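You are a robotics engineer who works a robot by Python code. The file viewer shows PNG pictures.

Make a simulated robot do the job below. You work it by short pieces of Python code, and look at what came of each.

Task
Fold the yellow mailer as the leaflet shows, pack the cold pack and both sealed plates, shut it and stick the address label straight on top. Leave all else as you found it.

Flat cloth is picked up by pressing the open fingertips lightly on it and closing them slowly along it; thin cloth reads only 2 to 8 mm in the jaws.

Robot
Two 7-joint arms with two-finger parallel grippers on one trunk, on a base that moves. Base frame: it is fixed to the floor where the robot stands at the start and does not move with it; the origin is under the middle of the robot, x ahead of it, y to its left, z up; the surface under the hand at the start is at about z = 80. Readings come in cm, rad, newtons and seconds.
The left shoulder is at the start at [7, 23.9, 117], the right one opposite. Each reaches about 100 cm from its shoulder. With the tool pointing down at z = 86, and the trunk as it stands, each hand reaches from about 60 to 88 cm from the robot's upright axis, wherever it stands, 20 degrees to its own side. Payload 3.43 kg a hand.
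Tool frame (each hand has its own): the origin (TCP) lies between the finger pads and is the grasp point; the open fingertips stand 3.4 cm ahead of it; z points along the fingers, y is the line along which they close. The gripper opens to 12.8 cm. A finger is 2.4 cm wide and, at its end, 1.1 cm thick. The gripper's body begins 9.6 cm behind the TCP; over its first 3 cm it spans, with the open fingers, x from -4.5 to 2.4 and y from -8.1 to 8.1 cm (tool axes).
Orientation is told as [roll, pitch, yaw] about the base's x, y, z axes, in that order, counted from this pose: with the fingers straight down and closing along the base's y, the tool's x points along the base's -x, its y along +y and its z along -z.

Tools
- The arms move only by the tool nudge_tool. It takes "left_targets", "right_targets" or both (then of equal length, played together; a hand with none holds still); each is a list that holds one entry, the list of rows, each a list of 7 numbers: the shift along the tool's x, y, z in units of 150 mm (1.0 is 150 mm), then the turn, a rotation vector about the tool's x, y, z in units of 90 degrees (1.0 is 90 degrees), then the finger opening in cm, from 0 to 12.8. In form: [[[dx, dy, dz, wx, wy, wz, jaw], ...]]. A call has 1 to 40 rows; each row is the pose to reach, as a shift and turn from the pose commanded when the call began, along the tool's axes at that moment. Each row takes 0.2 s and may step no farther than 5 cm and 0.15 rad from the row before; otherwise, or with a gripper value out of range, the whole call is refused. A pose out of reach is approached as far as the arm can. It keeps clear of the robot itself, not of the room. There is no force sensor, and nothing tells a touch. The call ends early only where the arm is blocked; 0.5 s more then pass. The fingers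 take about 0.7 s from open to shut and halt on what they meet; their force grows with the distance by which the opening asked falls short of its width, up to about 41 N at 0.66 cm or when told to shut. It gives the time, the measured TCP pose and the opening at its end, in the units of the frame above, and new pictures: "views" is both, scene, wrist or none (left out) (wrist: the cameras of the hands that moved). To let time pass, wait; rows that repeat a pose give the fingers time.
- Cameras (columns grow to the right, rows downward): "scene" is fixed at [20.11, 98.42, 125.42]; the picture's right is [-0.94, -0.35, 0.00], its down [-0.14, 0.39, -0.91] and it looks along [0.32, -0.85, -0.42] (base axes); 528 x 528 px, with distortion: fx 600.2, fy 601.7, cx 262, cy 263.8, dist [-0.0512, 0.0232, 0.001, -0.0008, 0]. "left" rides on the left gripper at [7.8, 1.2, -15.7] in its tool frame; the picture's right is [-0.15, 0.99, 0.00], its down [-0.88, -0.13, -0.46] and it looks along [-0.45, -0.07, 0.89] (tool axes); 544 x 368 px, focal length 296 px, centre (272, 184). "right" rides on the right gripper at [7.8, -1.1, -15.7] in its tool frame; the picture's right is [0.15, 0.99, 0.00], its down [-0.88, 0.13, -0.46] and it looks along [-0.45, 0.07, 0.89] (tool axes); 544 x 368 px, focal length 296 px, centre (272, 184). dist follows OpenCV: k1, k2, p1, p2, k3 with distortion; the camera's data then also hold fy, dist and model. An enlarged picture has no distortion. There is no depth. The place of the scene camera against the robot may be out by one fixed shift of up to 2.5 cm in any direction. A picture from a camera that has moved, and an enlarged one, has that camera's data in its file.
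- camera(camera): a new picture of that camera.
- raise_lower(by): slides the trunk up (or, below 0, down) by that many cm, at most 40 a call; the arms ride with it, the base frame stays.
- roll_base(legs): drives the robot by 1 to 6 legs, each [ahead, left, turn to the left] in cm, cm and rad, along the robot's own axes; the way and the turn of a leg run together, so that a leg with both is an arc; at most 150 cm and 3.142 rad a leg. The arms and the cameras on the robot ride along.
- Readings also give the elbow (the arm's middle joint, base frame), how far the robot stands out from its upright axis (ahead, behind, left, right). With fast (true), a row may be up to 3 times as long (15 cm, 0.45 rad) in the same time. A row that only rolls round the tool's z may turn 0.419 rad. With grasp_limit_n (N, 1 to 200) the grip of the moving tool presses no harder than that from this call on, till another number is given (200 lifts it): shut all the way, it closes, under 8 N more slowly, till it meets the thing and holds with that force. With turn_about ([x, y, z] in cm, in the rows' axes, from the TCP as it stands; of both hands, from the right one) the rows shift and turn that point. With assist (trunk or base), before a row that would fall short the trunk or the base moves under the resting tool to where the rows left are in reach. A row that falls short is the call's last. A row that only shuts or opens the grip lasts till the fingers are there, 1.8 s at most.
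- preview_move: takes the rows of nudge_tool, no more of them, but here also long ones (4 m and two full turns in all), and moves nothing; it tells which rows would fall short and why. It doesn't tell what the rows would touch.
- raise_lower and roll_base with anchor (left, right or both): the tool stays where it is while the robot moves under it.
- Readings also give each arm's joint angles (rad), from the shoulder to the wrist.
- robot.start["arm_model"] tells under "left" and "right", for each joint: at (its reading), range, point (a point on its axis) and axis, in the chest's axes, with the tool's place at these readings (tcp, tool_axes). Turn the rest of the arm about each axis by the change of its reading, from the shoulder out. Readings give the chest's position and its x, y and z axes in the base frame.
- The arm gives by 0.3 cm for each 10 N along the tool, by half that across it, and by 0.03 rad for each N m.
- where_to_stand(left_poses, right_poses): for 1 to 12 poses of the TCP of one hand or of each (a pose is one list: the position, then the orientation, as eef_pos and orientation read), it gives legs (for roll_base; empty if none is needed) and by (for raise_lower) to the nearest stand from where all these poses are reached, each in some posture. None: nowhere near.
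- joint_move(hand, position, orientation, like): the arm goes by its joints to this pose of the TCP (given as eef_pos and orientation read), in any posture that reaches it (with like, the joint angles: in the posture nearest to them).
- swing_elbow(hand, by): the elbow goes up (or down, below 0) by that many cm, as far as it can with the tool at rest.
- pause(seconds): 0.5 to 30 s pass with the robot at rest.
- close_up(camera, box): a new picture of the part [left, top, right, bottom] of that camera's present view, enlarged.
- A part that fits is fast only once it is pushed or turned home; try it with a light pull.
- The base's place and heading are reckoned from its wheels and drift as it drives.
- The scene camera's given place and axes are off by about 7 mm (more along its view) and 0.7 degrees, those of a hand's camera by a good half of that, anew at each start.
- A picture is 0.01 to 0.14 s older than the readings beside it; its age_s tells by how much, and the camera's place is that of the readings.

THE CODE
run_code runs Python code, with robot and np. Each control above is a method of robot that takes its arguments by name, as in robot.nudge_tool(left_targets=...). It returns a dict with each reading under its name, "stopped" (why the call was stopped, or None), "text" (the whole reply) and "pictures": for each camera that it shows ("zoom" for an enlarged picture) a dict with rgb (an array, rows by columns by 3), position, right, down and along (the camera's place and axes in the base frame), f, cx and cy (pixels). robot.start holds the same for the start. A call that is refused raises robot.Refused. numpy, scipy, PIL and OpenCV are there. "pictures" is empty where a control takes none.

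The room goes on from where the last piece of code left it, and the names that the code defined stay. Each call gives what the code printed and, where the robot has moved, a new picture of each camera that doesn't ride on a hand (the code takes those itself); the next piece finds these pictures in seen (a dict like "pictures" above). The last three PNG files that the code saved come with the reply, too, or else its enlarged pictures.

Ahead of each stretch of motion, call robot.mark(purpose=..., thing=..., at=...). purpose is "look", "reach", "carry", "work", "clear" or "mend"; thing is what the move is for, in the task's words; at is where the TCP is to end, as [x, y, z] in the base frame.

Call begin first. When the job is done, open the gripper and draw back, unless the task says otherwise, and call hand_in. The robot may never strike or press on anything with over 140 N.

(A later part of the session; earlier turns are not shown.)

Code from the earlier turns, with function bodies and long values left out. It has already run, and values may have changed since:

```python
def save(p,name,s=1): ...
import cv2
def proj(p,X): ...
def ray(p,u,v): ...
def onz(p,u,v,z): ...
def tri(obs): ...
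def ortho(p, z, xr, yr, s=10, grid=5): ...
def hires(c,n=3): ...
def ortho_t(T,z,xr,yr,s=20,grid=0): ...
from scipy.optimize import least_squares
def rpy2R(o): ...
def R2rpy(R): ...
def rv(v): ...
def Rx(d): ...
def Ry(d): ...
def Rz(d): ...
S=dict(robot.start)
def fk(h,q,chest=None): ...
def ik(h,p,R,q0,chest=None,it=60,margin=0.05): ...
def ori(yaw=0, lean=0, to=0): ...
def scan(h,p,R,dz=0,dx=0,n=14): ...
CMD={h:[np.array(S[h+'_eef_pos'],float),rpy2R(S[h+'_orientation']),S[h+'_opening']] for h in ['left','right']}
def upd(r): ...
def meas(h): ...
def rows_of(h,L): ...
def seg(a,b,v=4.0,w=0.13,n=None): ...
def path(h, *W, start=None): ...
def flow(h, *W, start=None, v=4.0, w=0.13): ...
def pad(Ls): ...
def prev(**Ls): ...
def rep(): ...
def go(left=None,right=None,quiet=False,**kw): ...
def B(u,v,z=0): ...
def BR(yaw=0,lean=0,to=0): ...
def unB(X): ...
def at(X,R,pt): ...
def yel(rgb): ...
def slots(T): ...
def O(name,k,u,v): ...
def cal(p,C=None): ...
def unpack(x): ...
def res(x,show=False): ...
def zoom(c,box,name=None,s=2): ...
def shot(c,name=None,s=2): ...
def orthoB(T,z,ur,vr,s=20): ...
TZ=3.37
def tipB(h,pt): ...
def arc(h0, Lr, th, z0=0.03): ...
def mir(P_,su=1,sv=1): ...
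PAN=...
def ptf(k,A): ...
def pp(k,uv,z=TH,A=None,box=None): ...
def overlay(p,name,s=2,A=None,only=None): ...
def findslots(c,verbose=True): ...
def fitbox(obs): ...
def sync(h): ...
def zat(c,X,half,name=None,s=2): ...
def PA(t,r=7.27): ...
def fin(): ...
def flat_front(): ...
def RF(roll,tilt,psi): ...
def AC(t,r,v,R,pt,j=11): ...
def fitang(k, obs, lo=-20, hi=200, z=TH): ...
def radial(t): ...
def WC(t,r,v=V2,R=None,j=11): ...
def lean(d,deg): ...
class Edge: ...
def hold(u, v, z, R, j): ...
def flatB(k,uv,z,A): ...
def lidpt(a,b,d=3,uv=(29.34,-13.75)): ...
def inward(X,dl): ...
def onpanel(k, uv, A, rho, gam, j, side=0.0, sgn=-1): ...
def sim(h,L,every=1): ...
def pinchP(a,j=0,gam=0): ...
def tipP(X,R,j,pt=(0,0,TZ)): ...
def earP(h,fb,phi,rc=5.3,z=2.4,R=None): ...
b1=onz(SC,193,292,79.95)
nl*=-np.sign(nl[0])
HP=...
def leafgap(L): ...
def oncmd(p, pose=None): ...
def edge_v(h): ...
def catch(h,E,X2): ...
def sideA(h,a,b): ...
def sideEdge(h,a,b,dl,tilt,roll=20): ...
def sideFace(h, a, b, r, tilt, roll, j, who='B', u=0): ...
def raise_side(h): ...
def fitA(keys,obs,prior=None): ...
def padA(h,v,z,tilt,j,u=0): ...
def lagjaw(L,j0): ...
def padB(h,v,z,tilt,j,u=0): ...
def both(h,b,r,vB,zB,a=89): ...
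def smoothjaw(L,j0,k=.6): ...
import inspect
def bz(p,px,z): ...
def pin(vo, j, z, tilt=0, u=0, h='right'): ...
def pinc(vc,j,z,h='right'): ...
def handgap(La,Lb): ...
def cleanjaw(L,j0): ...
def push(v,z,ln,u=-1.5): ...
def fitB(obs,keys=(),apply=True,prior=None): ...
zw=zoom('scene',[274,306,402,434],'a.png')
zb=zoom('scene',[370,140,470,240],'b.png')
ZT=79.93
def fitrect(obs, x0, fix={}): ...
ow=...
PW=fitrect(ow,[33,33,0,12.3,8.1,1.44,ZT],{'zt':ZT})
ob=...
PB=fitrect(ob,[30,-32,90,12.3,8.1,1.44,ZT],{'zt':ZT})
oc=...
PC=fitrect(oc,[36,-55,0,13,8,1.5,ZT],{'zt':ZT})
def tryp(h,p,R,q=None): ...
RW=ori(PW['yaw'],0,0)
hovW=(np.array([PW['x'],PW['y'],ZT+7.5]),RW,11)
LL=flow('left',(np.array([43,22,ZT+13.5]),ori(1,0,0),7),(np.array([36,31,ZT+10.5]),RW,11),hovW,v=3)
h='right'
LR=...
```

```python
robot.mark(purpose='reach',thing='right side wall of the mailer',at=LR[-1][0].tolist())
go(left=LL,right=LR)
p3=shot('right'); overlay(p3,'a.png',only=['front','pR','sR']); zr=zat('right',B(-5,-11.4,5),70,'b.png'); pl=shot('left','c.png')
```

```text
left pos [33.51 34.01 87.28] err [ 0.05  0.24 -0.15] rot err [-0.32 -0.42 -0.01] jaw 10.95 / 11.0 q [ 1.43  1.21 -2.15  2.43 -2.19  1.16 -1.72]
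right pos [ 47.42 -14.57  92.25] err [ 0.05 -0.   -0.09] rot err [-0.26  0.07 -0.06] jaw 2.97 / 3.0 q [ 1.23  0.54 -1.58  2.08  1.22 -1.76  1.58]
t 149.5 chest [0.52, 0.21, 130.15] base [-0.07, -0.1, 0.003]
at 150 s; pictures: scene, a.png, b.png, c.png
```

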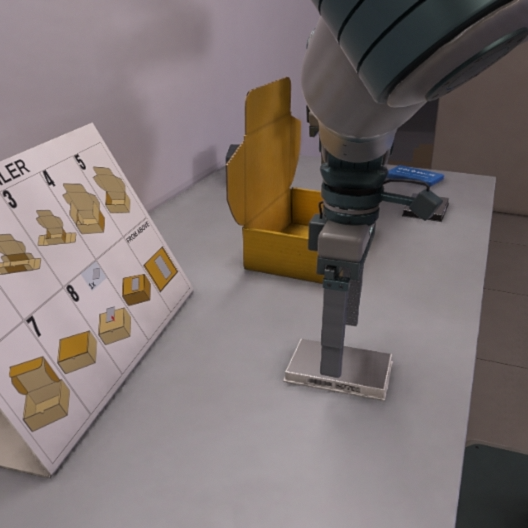

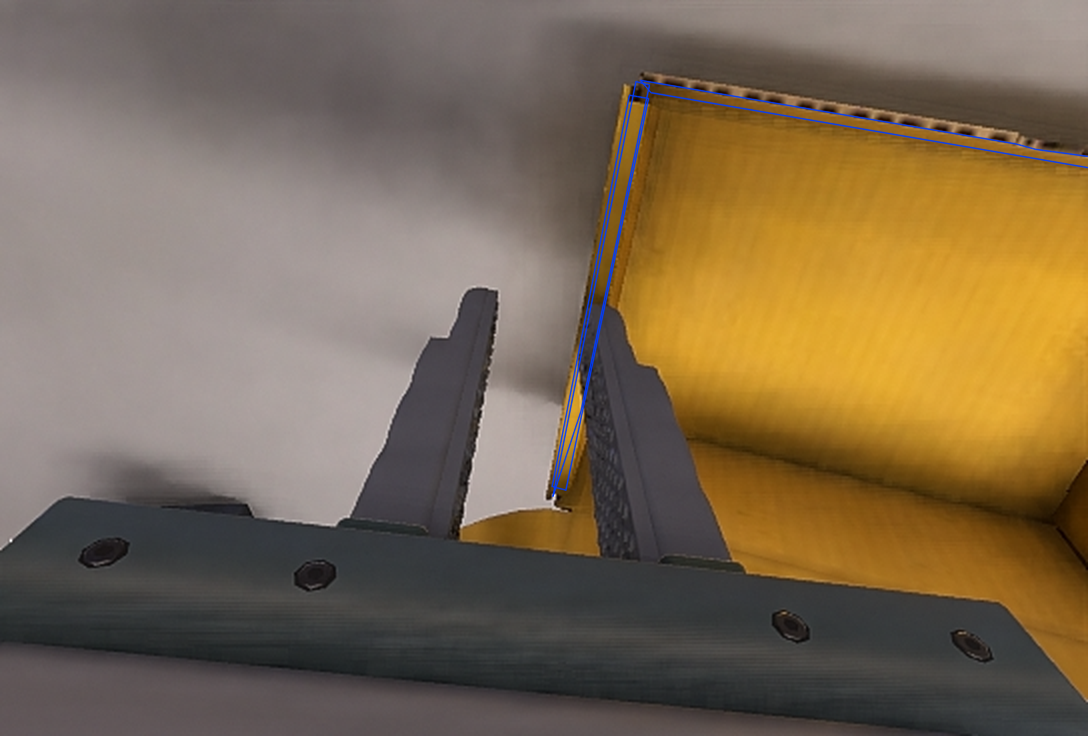

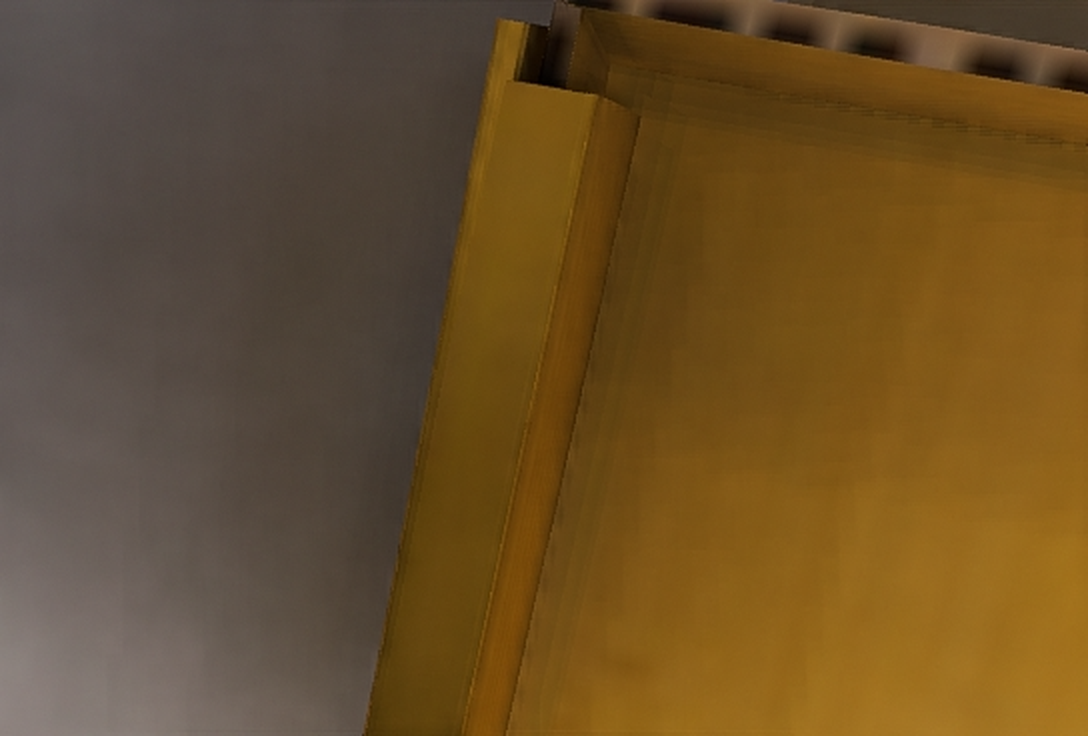

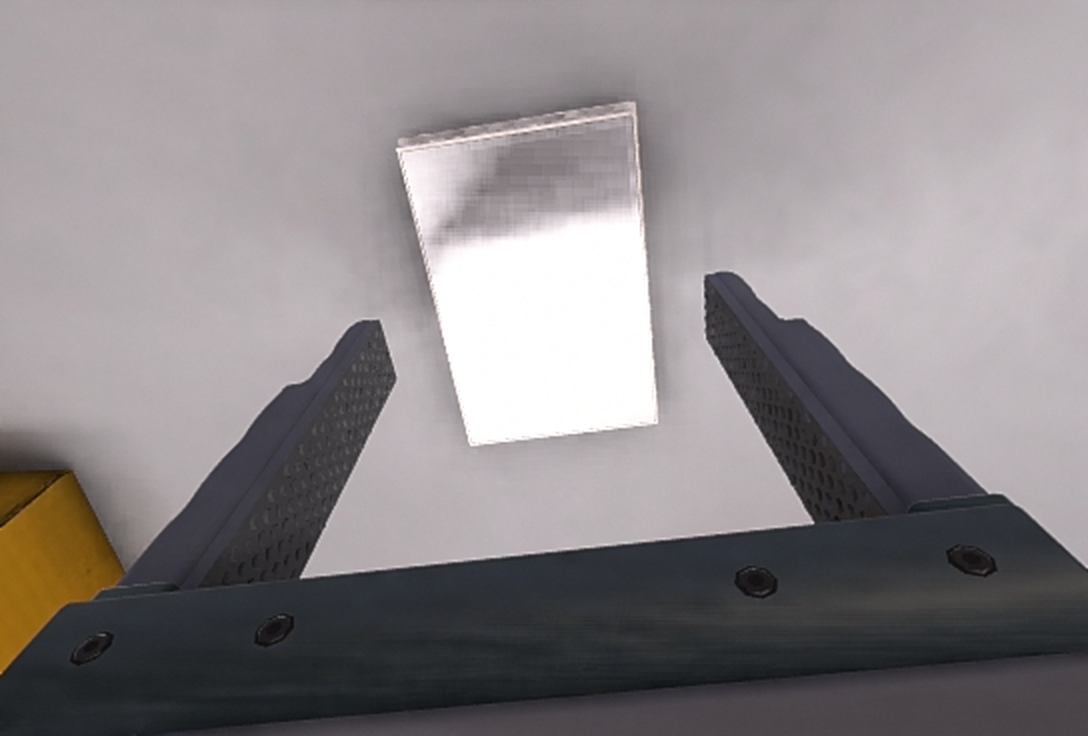

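```python
a=bz(zr,(597,95),7.92); b=bz(zr,(463,735),7.92); print(a,b)
vi=b[1]; h='right'
W=[padA(h,vi-.55,8.3,-12,3),padA(h,vi-.57,7.6,-12,3),padA(h,vi-.63,7.0,-12,3),padA(h,vi-.65,6.65,-12,3)]
robot.mark(purpose='work',thing='right inner wall tabs into the slots',at=W[-1][0].tolist())
if abs(vi+11.4)<.3:
    go(right=path(h,*W))
    zr=zat('right',B(-5,-11.4,5),70,'a.png')
plc=oncmd(pl)
ow2=[(plc,(-1,-1),'t',(396,149)),(plc,(-1,1),'t',(634,110)),(plc,(1,1),'t',(657,423)),(plc,(1,-1),'t',(471,446))]
PW2=fitrect(ow2,[33,33,0,12.3,8.1,1.44,ZT],{'L':12.33,'W':8.1,'H':1.4})
```

```text
[ -7.47 -11.37   7.92] [ -2.21 -11.35   7.92]
left pos [33.36 34.03 87.25] err [-0.1   0.26 -0.18] rot err [-0.32 -0.42 -0.12] jaw 10.95 / 11.0 q [ 1.43  1.21 -2.15  2.43 -2.19  1.16 -1.72]
right pos [ 47.38 -14.27  91.42] err [0.01 0.35 1.23] rot err [ 0.19 -0.18  0.11] jaw 2.88 / 3.0 q [ 1.21  0.54 -1.58  2.06  1.2  -1.75  1.57]
t 150.6 chest [0.08, 0.24, 130.21] base [-0.07, -0.1, 0.003]
{'x': 33.3, 'y': 33.65, 'yaw': 3.42, 'zt': 80.33, 'L': 12.33, 'W': 8.1, 'H': 1.4} [ 0.01 -0.   -0.01  0.01  0.02 -0.   -0.02 -0.  ]
at 151 s; pictures: scene, a.png
```

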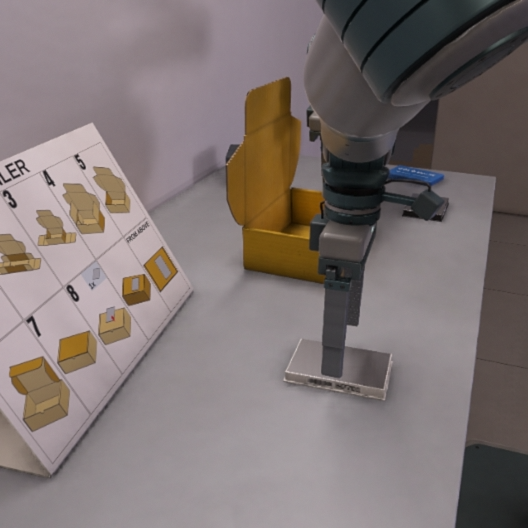

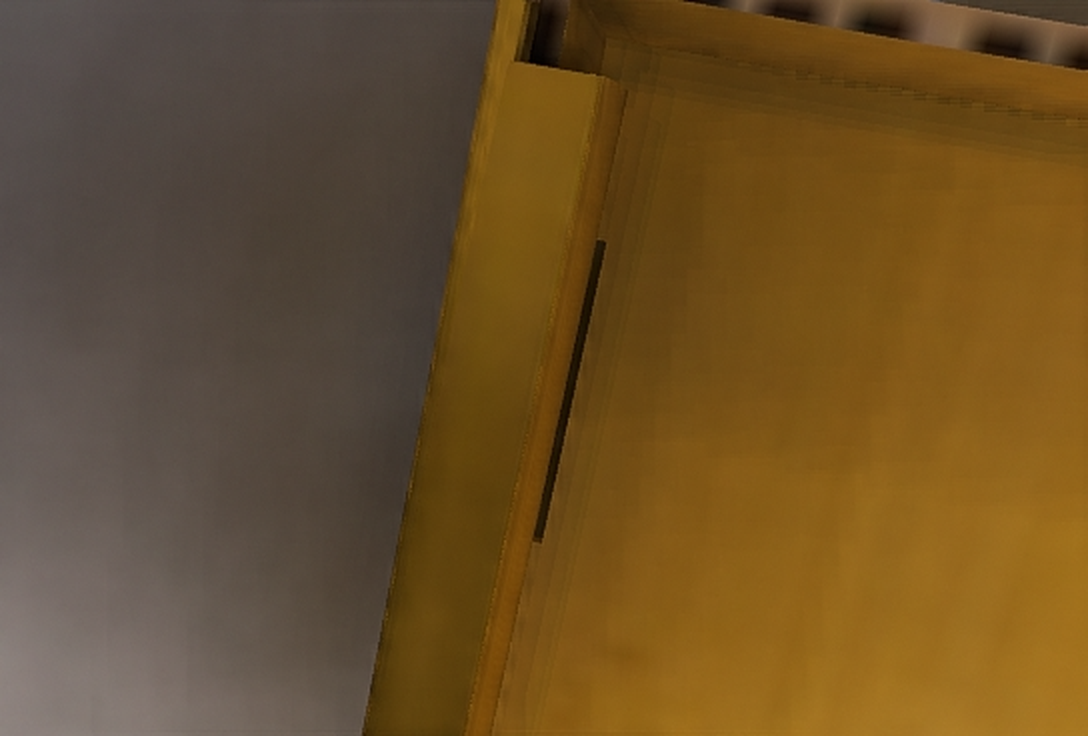

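```python
h='right'
RC=ori(PC['yaw'],0,0); hovC=(np.array([PC['x'],PC['y'],ZT+8]),RC,11.5)
LR=[padA(h,-12.0,8.4,-11,3)]
LR+=flow('right',padA(h,-15,10.8,-6,4),(np.array([41,-38,ZT+13]),ori(-10,0,0),9),(np.array([36.3,-53.5,ZT+10.5]),RC,11.5),hovC,start=LR[-1],v=3.7)
print(len(LR))
if prev(right=LR):
    robot.mark(purpose='reach',thing='cold pack',at=[PC['x'],PC['y'],ZT+3.75])
    go(right=LR)
    pr=shot('right','a.png'); zs=zat('scene',B(0,-8,4),60,'b.png')
```

```text
14
preview 14 every row is in reach
left pos [33.51 33.81 87.26] err [ 0.05  0.04 -0.17] rot err [-0.21 -0.36 -0.01] jaw 10.95 / 11.0 q [ 1.42  1.2  -2.16  2.42 -2.2   1.16 -1.72]
right pos [ 35.37 -56.31  87.84] err [-0.08  0.1  -0.09] rot err [ 0.04  0.11 -0.02] jaw 11.52 / 11.5 q [ 0.95  1.6  -1.54  2.02  1.31 -1.04  0.81]
t 154.7 chest [0.35, -0.07, 130.46] base [-0.07, -0.1, 0.003]
at 155 s; pictures: scene, a.png, b.png
```

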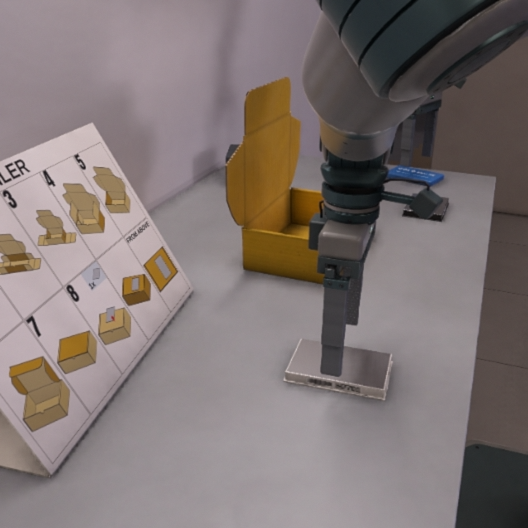

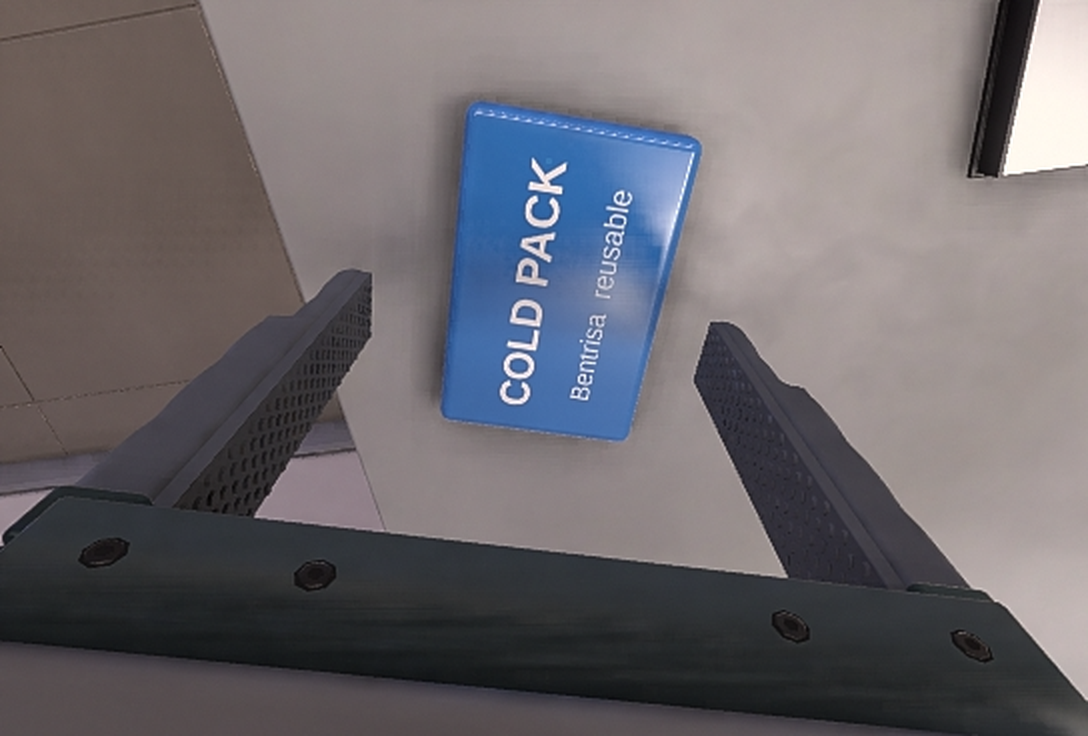

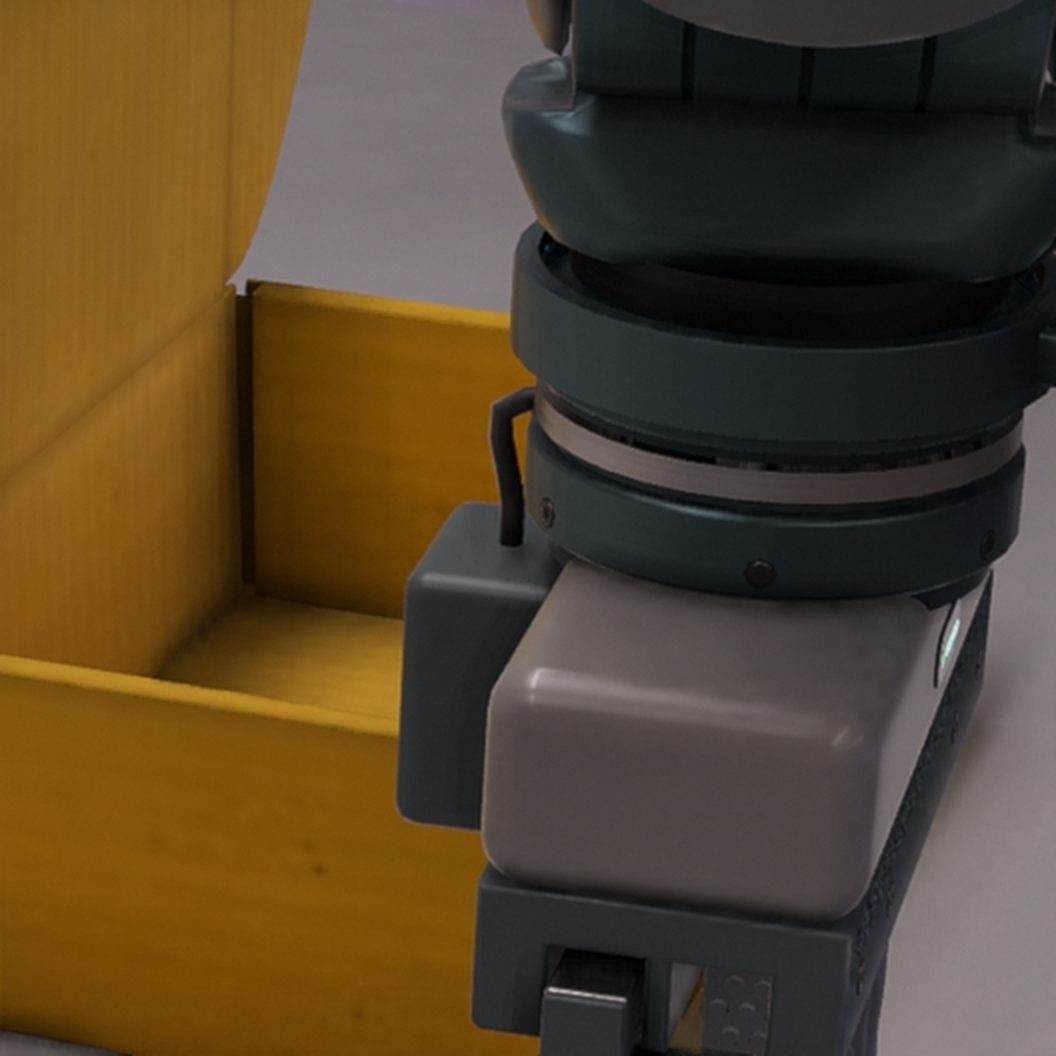

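```python
prc=oncmd(pr)
oc2=[(prc,(-1,-1),'t',(467,107)),(prc,(-1,1),'t',(702,146)),(prc,(1,1),'t',(626,441)),(prc,(1,-1),'t',(442,419))]
PC2=fitrect(oc2,[35.4,-56,-18,13,8.5,1.4,ZT],{'zt':ZT,'H':1.3})
PC3=fitrect(oc2+oc,[35.4,-56,-18,13,8.5,1.4,ZT],{'zt':ZT})
print(onz(prc,1003/2,176/2,ZT+1.4), np.r_[PB['x'],PB['y'],0]+Rz(PB['yaw'])@[-6.15,-4.05,0])
```

```text
{'x': 35.58, 'y': -55.74, 'yaw': -17.92, 'L': 12.77, 'W': 8.36, 'zt': 79.93, 'H': 1.3} [ 0.02  0.02 -0.02 -0.03  0.02  0.04 -0.02 -0.03]
{'x': 35.44, 'y': -55.78, 'yaw': -18.0, 'L': 12.79, 'W': 8.35, 'H': 1.51, 'zt': 79.93} [-0.07 -0.13 -0.   -0.15 -0.02  0.06 -0.13 -0.03 -0.02  0.02 -0.16  0.    0.05  0.05  0.09 -0.06 -0.03  0.11 -0.05  0.18 -0.25  0.19]
[ 33.61 -39.11  81.33] [ 33.59 -39.53   0.  ]
at 155 s; pictures: none, as the robot has not moved
```

```python
gC=np.array([35.55,-55.75,ZT+TZ+0.4]); RC=ori(-18,0,0)
gW=np.array([33.4,33.7,ZT+TZ+0.58]); RW=ori(3.3,0,0)
LR=[(gC+[0,0,2.2],RC,11.5),(gC+[0,0,.7],RC,10.8),(gC,RC,10.2),(gC,RC,9.4),(gC,RC,7.0)]
LL=[(gW+[0,0,2.0],RW,11),(gW+[0,0,.7],RW,10.5),(gW,RW,10),(gW,RW,9.2),(gW,RW,7.0)]
robot.mark(purpose='reach',thing='cold pack and white sealed plate',at=gC.tolist())
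go(left=LL,right=LR,grasp_limit_n=22)
pr=shot('right','a.png'); pl=shot('left','b.png'); zs=zoom('scene',[274,306,402,434],'c.png')
```

```text
left pos [33.55 33.67 83.81] err [ 0.15 -0.03 -0.07] rot err [-0.11 -0.06 -0.21] jaw 8.04 / 7.0 q [ 1.34  1.17 -2.16  2.36 -2.26  1.11 -1.7 ]
right pos [ 35.58 -55.53  83.62] err [ 0.03  0.22 -0.08] rot err [-0.    0.36 -0.11] jaw 8.47 / 7.0 q [ 0.89  1.54 -1.57  1.97  1.24 -0.97  0.85]
t 157.7 chest [0.37, -0.1, 130.46] base [-0.07, -0.1, 0.003]
at 158 s; pictures: scene, a.png, b.png, c.png
```

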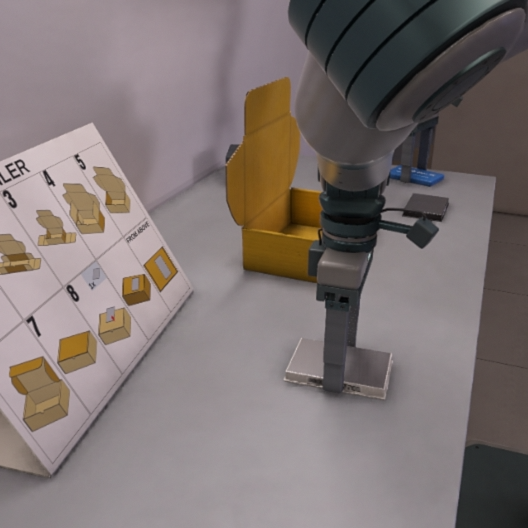

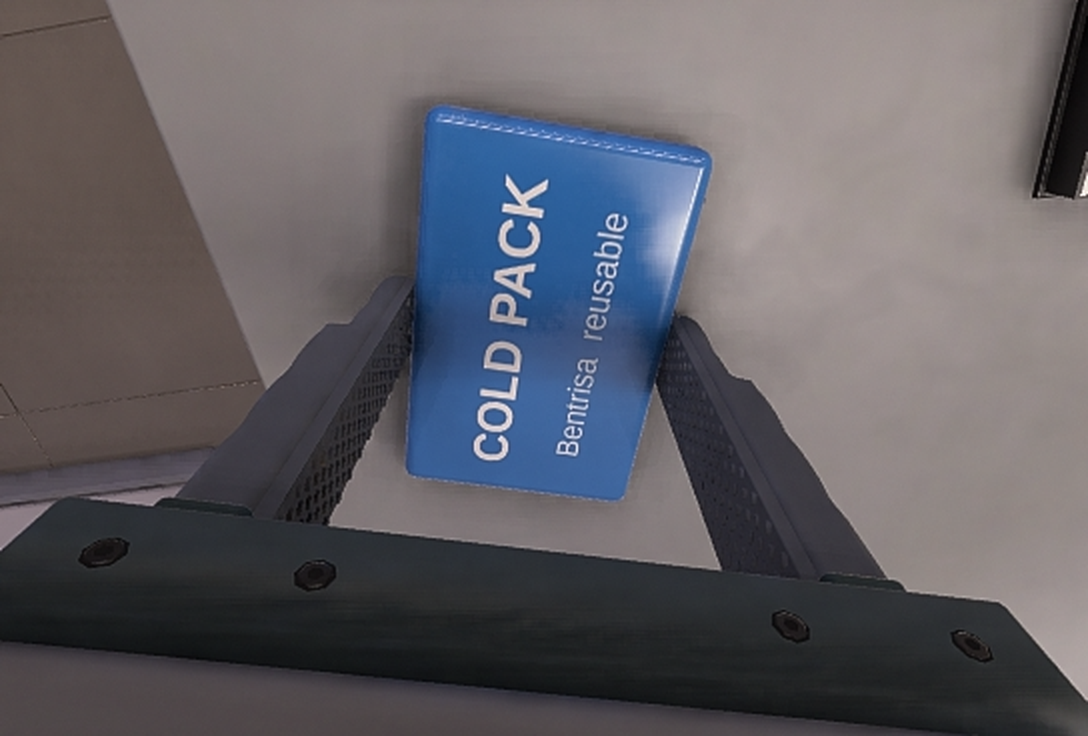

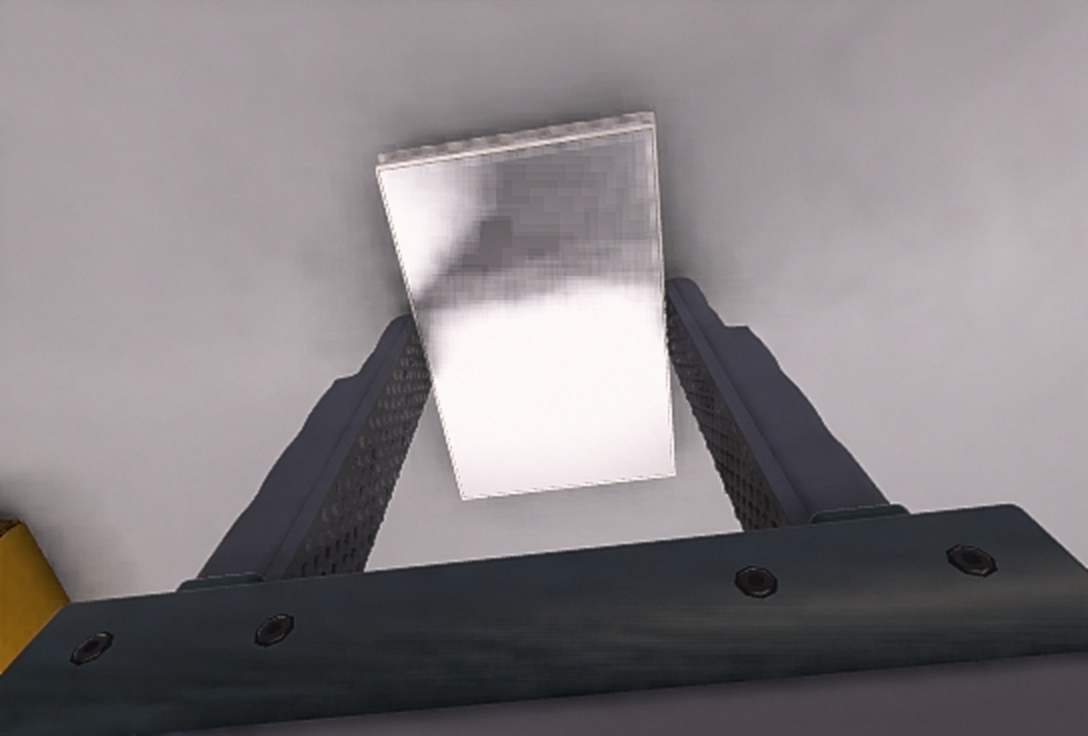

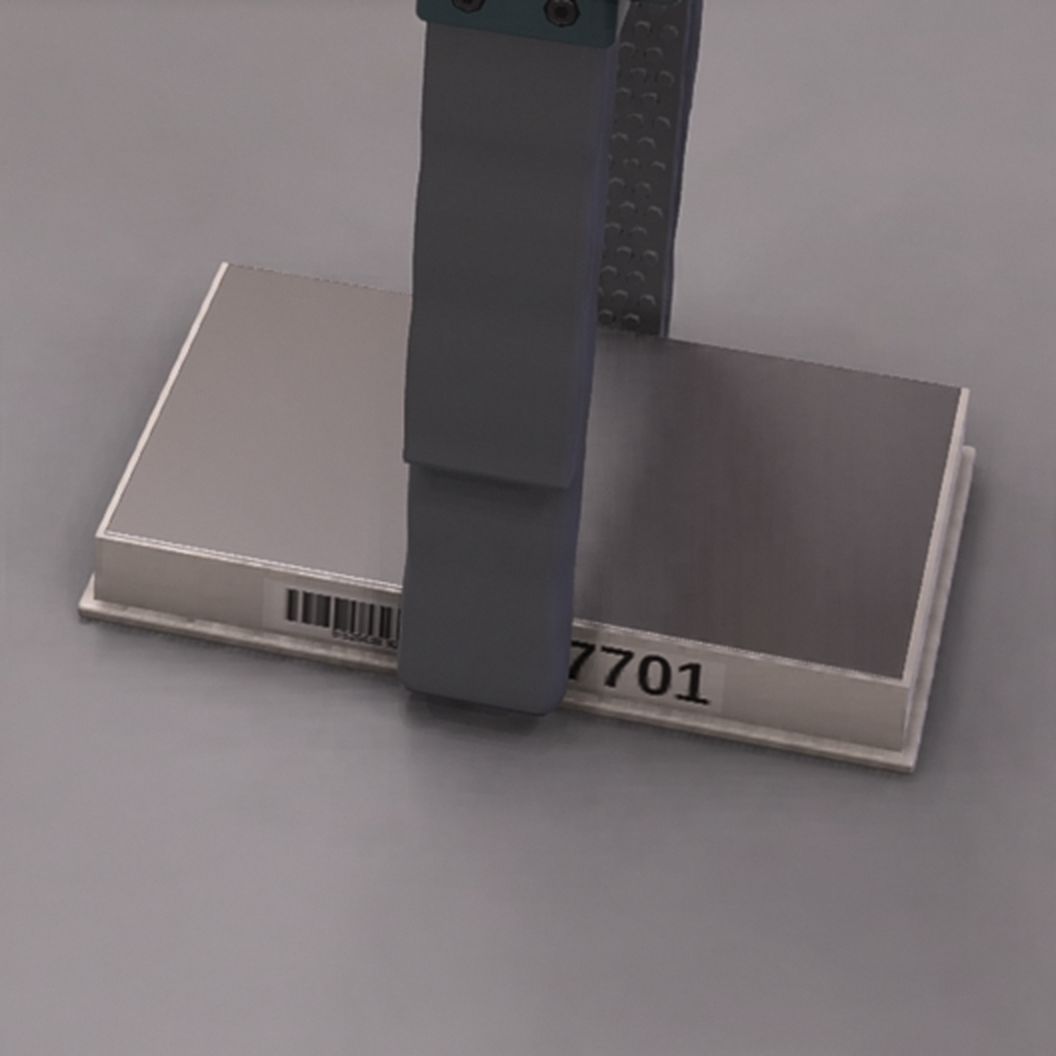

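```python
RBx=BR(0,0,0); U0=0.35
def over(u,v,zb,g,R=None,j=7.0): return (B(u,v,zb+TZ+g),RBx if R is None else R,j)   # item's underside at zb; g = tips above the underside
h='right'
LR=flow(h,(gC+[0.1,.3,2.0],RC,7),(gC+[2.5,10,7.5],ori(-14,0,0),7),over(-2.0,-22,10,.4,ori(-6,0,0)),over(-.3,-6,10.2,.4),over(U0,-.5,8.6,.4),over(U0,0,5,.4),v=3.6)
C_=np.array([[x*6.4,y*4.25,TZ+.4] for x in(-1,1) for y in(-1,1)])
for p,R,j in LR:
    X=unB(p+C_@R.T); print(X.min(0).round(1),X.max(0).round(1))
print(min(handgap(LR,[tuple(CMD['left'])])))
if prev(right=LR):
    robot.mark(purpose='carry',thing='cold pack',at=over(U0,0,.25,.4)[0].tolist())
    go(right=LR)
    pr=shot('right'); overlay(pr,'a.png',only=['front','pR','pL','back','base'])
```

```text
[-17.3 -59.3   3. ] [ -2.7 -47.7   3. ]
[-16.8 -56.6   5.1] [ -2.3 -45.2   5.1]
[-16.  -52.9   6.6] [ -1.6 -41.8   6.6]
[-15.2 -49.4   7.6] [ -0.9 -38.4   7.6]
[-14.3 -46.1   8.2] [ -0.1 -35.4   8.2]
[-13.2 -42.7   8.7] [  0.8 -32.3   8.7]
[-12.1 -39.3   9.1] [  1.8 -29.1   9.1]
[-11.  -35.8   9.5] [  2.7 -25.8   9.5]
[-10.  -32.3   9.8] [  3.6 -22.6   9.8]
[ -9.1 -28.8   9.9] [  4.3 -19.3   9.9]
[ -8.5 -25.3  10. ] [  4.8 -16.1  10. ]
[ -8.  -21.8  10.1] [  5.2 -12.7  10.1]
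[ -7.6 -18.3  10.1] [ 5.5 -9.3 10.1]
[ -7.2 -14.7  10.2] [ 5.7 -6.  10.2]
[ -6.8 -11.2  10.2] [ 6.  -2.7 10.2]
[-6.4 -7.4  9.8] [6.4 1.1 9.8]
[-6.  -4.7  8.5] [6.8 3.8 8.5]
[-6.1 -4.3  5. ] [6.7 4.3 5. ]
24.5
preview 18 every row is in reach
left pos [33.28 33.9  83.87] err [-0.12  0.2  -0.01] rot err [ 0.   -0.06 -0.21] jaw 8.04 / 7.0 q [ 1.34  1.17 -2.16  2.37 -2.27  1.12 -1.69]
right pos [48.11 -1.77 88.63] err [-0.09  0.1  -0.07] rot err [ 0.28 -0.07 -0.06] jaw 8.47 / 7.0 q [ 1.15  0.35 -1.56  1.92  1.15 -1.57  1.61]
t 162.7 chest [0.52, 0.07, 130.32] base [-0.07, -0.1, 0.003]
at 163 s; pictures: scene, a.png
```

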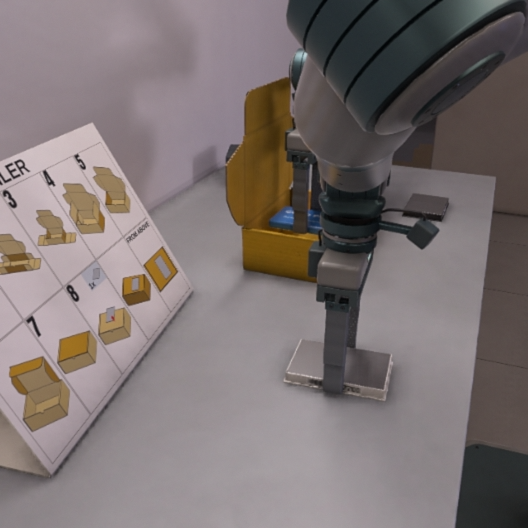

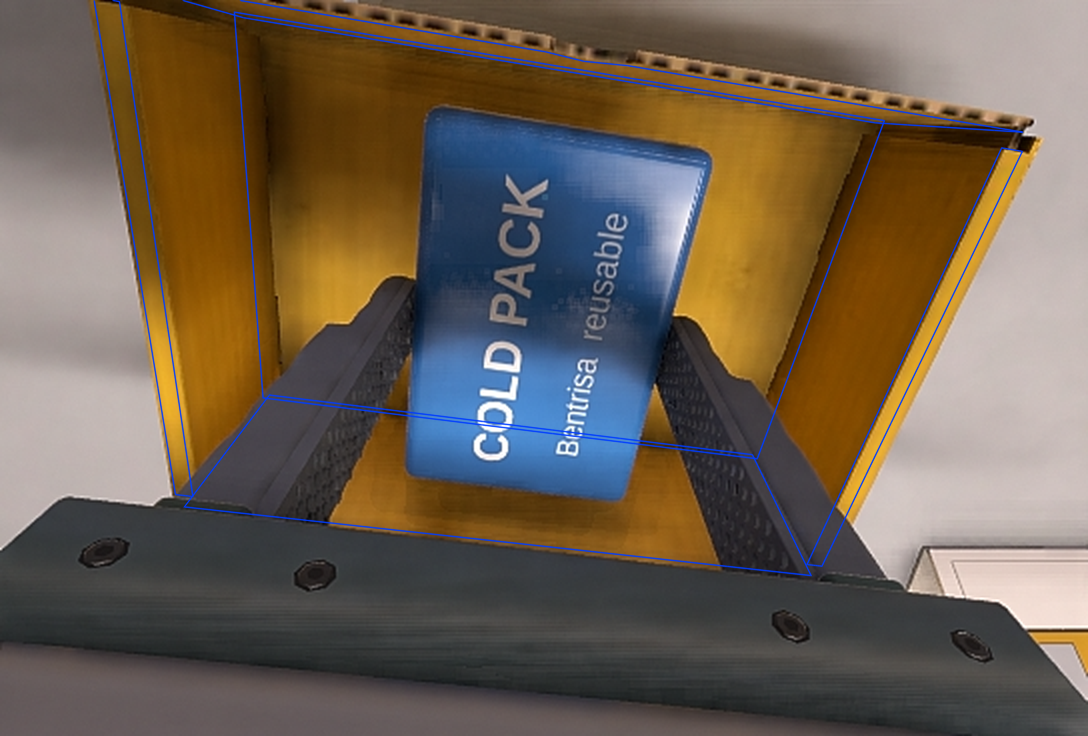

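```python
h='right'
LR=[over(U0,0.1,2.6,.4),over(U0,0.1,1.1,.4),over(U0,0.1,.45,.4),over(U0,0.1,.25,.4),over(U0,0.1,.25,.4,j=10)]
go(right=LR)
pr=shot('right','a.png')
lnB=12
RBp=ori(87.6,lnB,87.6+180); gB0=np.array([29.8,-32.85,ZT])
def gripP(c,R,zlow,j):
    # tips' middle over c, lowest tip corner zlow above c
    cs=np.array([[sx*1.15,0,TZ] for sx in(1,-1)])@R.T
    p=at(c,R,[0,0,TZ-.2]); p[2]=c[2]+zlow-cs[:,2].min(); return (p,R,j)
hovB=gripP(gB0,RBp,4.2,11)
LR=flow(h,over(U0,0,4,.4,j=10),over(-.3,-1.5,9.2,.4,j=10),over(-4,-10,10,.4,ori(15,2,195),10),(np.array([34,-25,ZT+12]),ori(58,8,238),11),hovB,v=3.7)
print(len(LR),RBp.round(2)); prev(right=LR); sim('right',LR,3)
```

```text
left pos [33.28 33.91 83.87] err [-0.12  0.21 -0.01] rot err [ 0.   -0.06 -0.21] jaw 8.04 / 7.0 q [ 1.34  1.17 -2.16  2.37 -2.27  1.11 -1.69]
right pos [48.12 -1.66 83.9 ] err [-0.08  0.11 -0.05] rot err [-0.29  0.01 -0.12] jaw 9.96 / 10 q [ 1.1   0.34 -1.62  1.85  1.08 -1.51  1.58]
t 164.1 chest [0.5, 0.08, 130.36] base [-0.07, -0.1, 0.003]
15 [[-0.04 -1.    0.01]
 [-0.98  0.04  0.21]
 [-0.21  0.   -0.98]]
preview 15 right hand would fall short: row 10, 11, 12, 13, 14 (row 10: joint 4 at its end (1 is at the shoulder); short by 1.7 cm and 0.087 rad; another posture of the arm reaches the last pose; with assist the robot looks for a place from which the rows are in reach)
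0 err 0.000 q [ 1.14  0.35 -1.58  1.9   1.14 -1.55  1.59] elbow [ 44.69 -35.44 113.32] wrist [ 0.35  0.   31.28]
3 err 0.000 q [ 1.22  0.51 -1.56  2.15  1.21 -1.6   1.49] elbow [ 43.7  -41.85 117.23] wrist [-2.71 -6.3  37.23]
6 err 0.000 q [ 1.22  0.77 -1.63  2.39  1.12 -1.51  1.12] elbow [ 37.92 -51.28 118.98] wrist [ -8.36 -15.99  37.07]
9 err 0.044 q [ 1.17  1.02 -1.69  2.49  1.02 -1.36  0.64] elbow [ 30.05 -58.55 120.47] wrist [-13.39 -23.99  35.87]
12 err 0.037 q [ 1.07  1.29 -1.72  2.49  0.99 -1.15  0.02] elbow [ 19.96 -63.95 123.08] wrist [-16.11 -32.11  33.52]
14 err 0.000 q [ 1.04  1.42 -1.78  2.45  1.01 -1.   -0.4 ] elbow [ 15.21 -65.47 125.07] wrist [-16.88 -37.22  30.82]
at 164 s; pictures: scene, a.png
```

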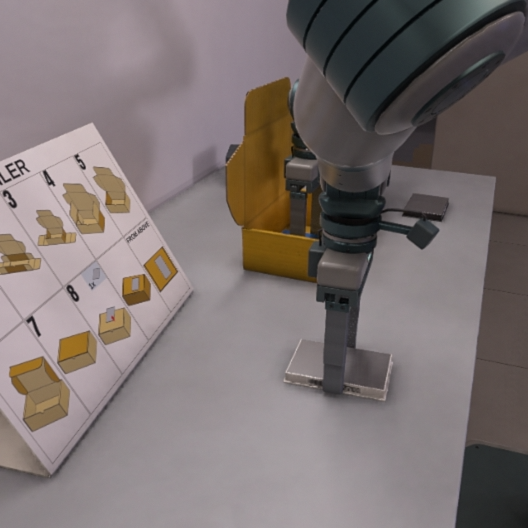

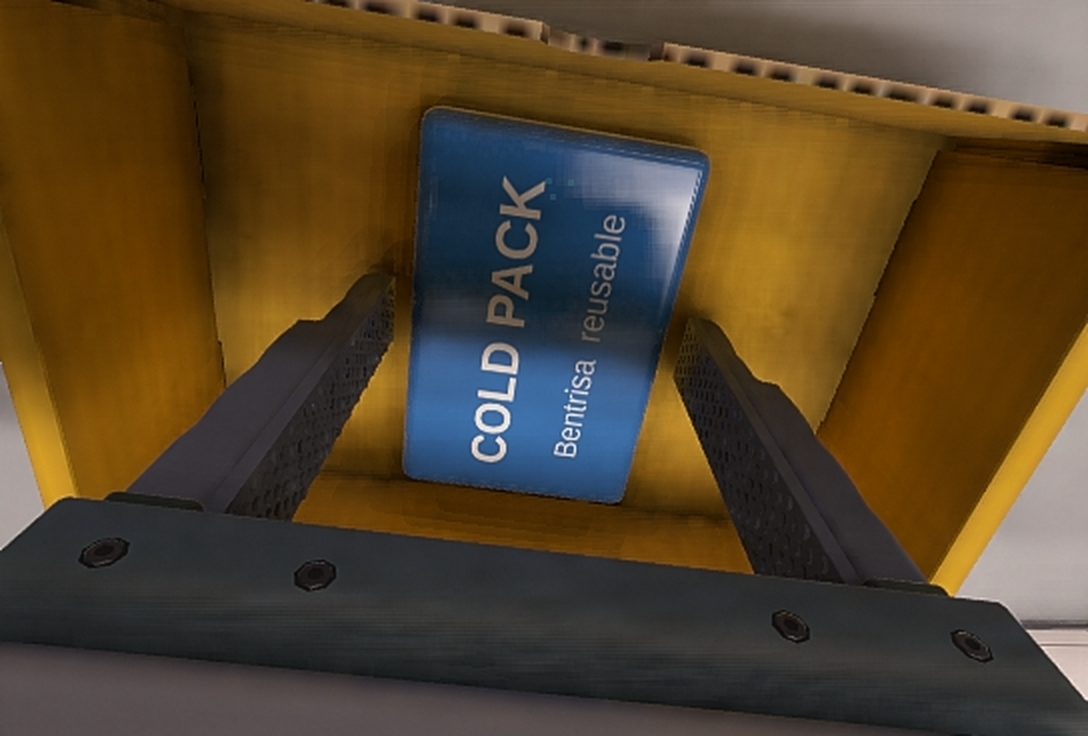

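```python
from matplotlib.path import Path as MP
```

```text
Traceback (most recent call last):
  File "code116", line 1, in <module>
    from matplotlib.path import Path as MP
ModuleNotFoundError: No module named 'matplotlib'
at 164 s; pictures: none, as the robot has not moved
```

```python
from scipy.spatial import cKDTree
def panpts(keys=None,A=None,d=.4):
    out=[]
    for k in (keys or PAN):
        Q=np.array(PAN[k][3],np.float32); g=np.array([(a,b) for a in np.arange(Q[:,0].min(),Q[:,0].max()+.01,d) for b in np.arange(Q[:,1].min(),Q[:,1].max()+.01,d)])
        g=np.array([x for x in g if cv2.pointPolygonTest(Q,(float(x[0]),float(x[1])),False)>=0]).reshape(-1,2)
        e=np.vstack([np.linspace(a,b,int(np.linalg.norm(b-a)/d)+2) for a,b in zip(Q,np.roll(Q,-1,0))])
        out.append(pp(k,np.vstack([g,e]),.125,A))
    return np.vstack(out)
def boxgap(L,keys=None,A=None,extra=None):
    T=cKDTree(panpts(keys,A)); return [round(float(T.query(p+handpts(j,extra)@R.T)[0].min()),1) for p,R,j in L]
print(HP.shape,HP.min(0),HP.max(0)); print(np.unique(HP[HP[:,2]>-9][:,1].round(1)))
```

```text
(32, 3) [ -5.99  -6.6  -24.  ] [11.    6.6   3.37]
[-1.1  1.1]
at 164 s; pictures: none, as the robot has not moved
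```

```python
def boxs(x0,x1,y0,y1,z0,z1,d=.5):
    g=np.array(np.meshgrid(*[np.linspace(a,b,int(abs(b-a)/d)+2) for a,b in((x0,x1),(y0,y1),(z0,z1))])).reshape(3,-1).T
    return g[np.isclose(g[:,0],x0)|np.isclose(g[:,0],x1)|np.isclose(g[:,1],y0)|np.isclose(g[:,1],y1)|np.isclose(g[:,2],z0)|np.isclose(g[:,2],z1)]
def cyl(r,z0,z1): return np.array([(r*np.cos(a),r*np.sin(a),z) for a in np.linspace(0,2*np.pi,48,endpoint=False) for z in np.linspace(z0,z1,int(abs(z1-z0))+1)])
FING=np.vstack([boxs(-1.2,1.2,0,1.1,-.2,3.37,.4),boxs(-1.2,1.2,0,1.9,-4,-.2),boxs(-1.2,1.2,0,2.3,-9.6,-4)])
BODY=np.vstack([boxs(-2.4,2.4,-6.6,6.6,-15.3,-9.6,.8),boxs(-4.5,-2.4,-2.6,2.6,-15.5,-10.5,.8),cyl(4.2,-20,-15.3),cyl(6.5,-29,-20),boxs(6.8,11,-3,3,-19.5,-15,.8),boxs(4,8,-1.5,1.5,-19.5,-17.5,.8)])
def handpts(j,extra=None,fing=True):
    P_=[BODY]+([FING+[0,j/2,0],FING*[1,-1,1]-[0,j/2,0]] if fing else [])+([extra] if extra is not None else []); return np.vstack(P_)
def handgap(La,Lb,ea=None,eb=None):
    Ls=pad({'a':La,'b':Lb}); return [round(float(cKDTree(a[0]+handpts(a[2],ea)@a[1].T).query(b[0]+handpts(b[2],eb)@b[1].T)[0].min()),1) for a,b in zip(Ls['a'],Ls['b'])]
def leafgap(L): return min((((p+handpts(j)@R.T)-b1)@nl).min() for p,R,j in L)
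h='right'; lnB=15
RBp=ori(87.6,lnB,87.6+180); hovB=gripP(gB0,RBp,3.8,11)
LR=flow(h,over(U0,0,4,.4,j=10),over(-.3,-1.5,9.2,.4,j=10),over(-3,-11,10,.4,ori(16,4,250),10),(np.array([39,-25,ZT+12]),ori(52,11,262),11),(np.array([32.5,-32,ZT+9.3]),ori(80,15,266),11),hovB,v=3.7)
PL_=boxs(-6.4,6.4,-4.28,4.28,TZ+.55-1.44,TZ+.55)
GW=.55
LL=flow('left',(gW+[.2,-.2,2],RW,7),(gW+[5,-6,7.3],ori(2,0,0),7),over(-2,17,9.9,GW,ori(0,0,0)),over(-.3,6,10.2,GW),over(U0,.6,8.6,GW),over(U0,0.1,5,GW),v=3.6)
LL=[tuple(CMD['left'])]*2+LL
print(len(LR),len(LL)); print(boxgap(LR)); print(boxgap([(p,R,8.1) for p,R,j in LL],extra=PL_)); print(handgap(LL,LR,PL_))
prev(right=LR,left=LL)
```

```text
15 15
[1.6, 2.7, 3.4, 2.3, 3.5, 3.2, 2.7, 2.7, 4.4, 7.2, 10.2, 13.3, 16.4, 17.4, 18.6]
[17.8, 17.8, 17.3, 14.9, 12.2, 9.8, 7.1, 4.5, 2.5, 2.2, 2.4, 2.4, 1.9, 1.5, 1.4]
[24.4, 25.0, 25.4, 26.1, 26.8, 27.0, 27.2, 27.6, 28.1, 28.2, 27.4, 26.8, 25.8, 25.2, 26.6]
preview 15 every row is in reach
at 164 s; pictures: scene
```

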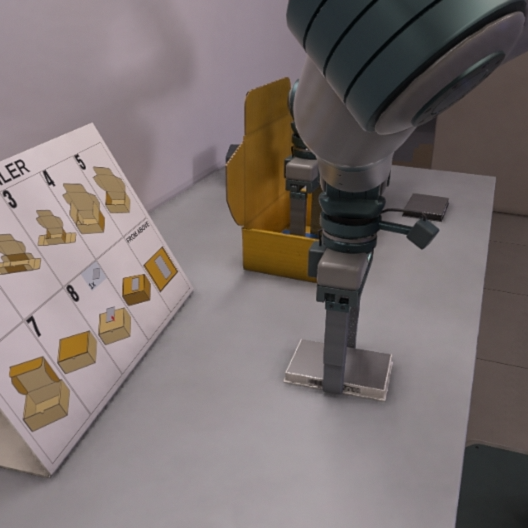

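```python
LL=LL[2:]; print(min(handgap(LL,LR,PL_)))
robot.mark(purpose='carry',thing='white sealed plate',at=over(U0,0.1,1.7,GW)[0].tolist())
go(left=LL,right=LR)
pl=shot('left'); overlay(pl,'a.png',only=['front','pR','pL','back']); pr=shot('right','b.png'); zs=zat('scene',B(0,0,6),60,'c.png')
```

```text
19.4
left pos [48.1  -1.72 88.78] err [-0.1   0.05 -0.07] rot err [-0.52 -0.1   0.11] jaw 8.04 / 7.0 q [ 1.42  0.23 -1.89  1.88 -1.83  1.27 -1.47]
right pos [ 29.82 -33.51  87.32] err [0.05 0.16 0.04] rot err [-0.09  0.34  0.04] jaw 10.97 / 11.0 q [ 1.04  1.44 -1.79  2.44  1.04 -0.94 -0.45]
t 168.4 chest [0.47, -0.21, 130.28] base [-0.07, -0.1, 0.003]
at 168 s; pictures: scene, a.png, b.png, c.png
```

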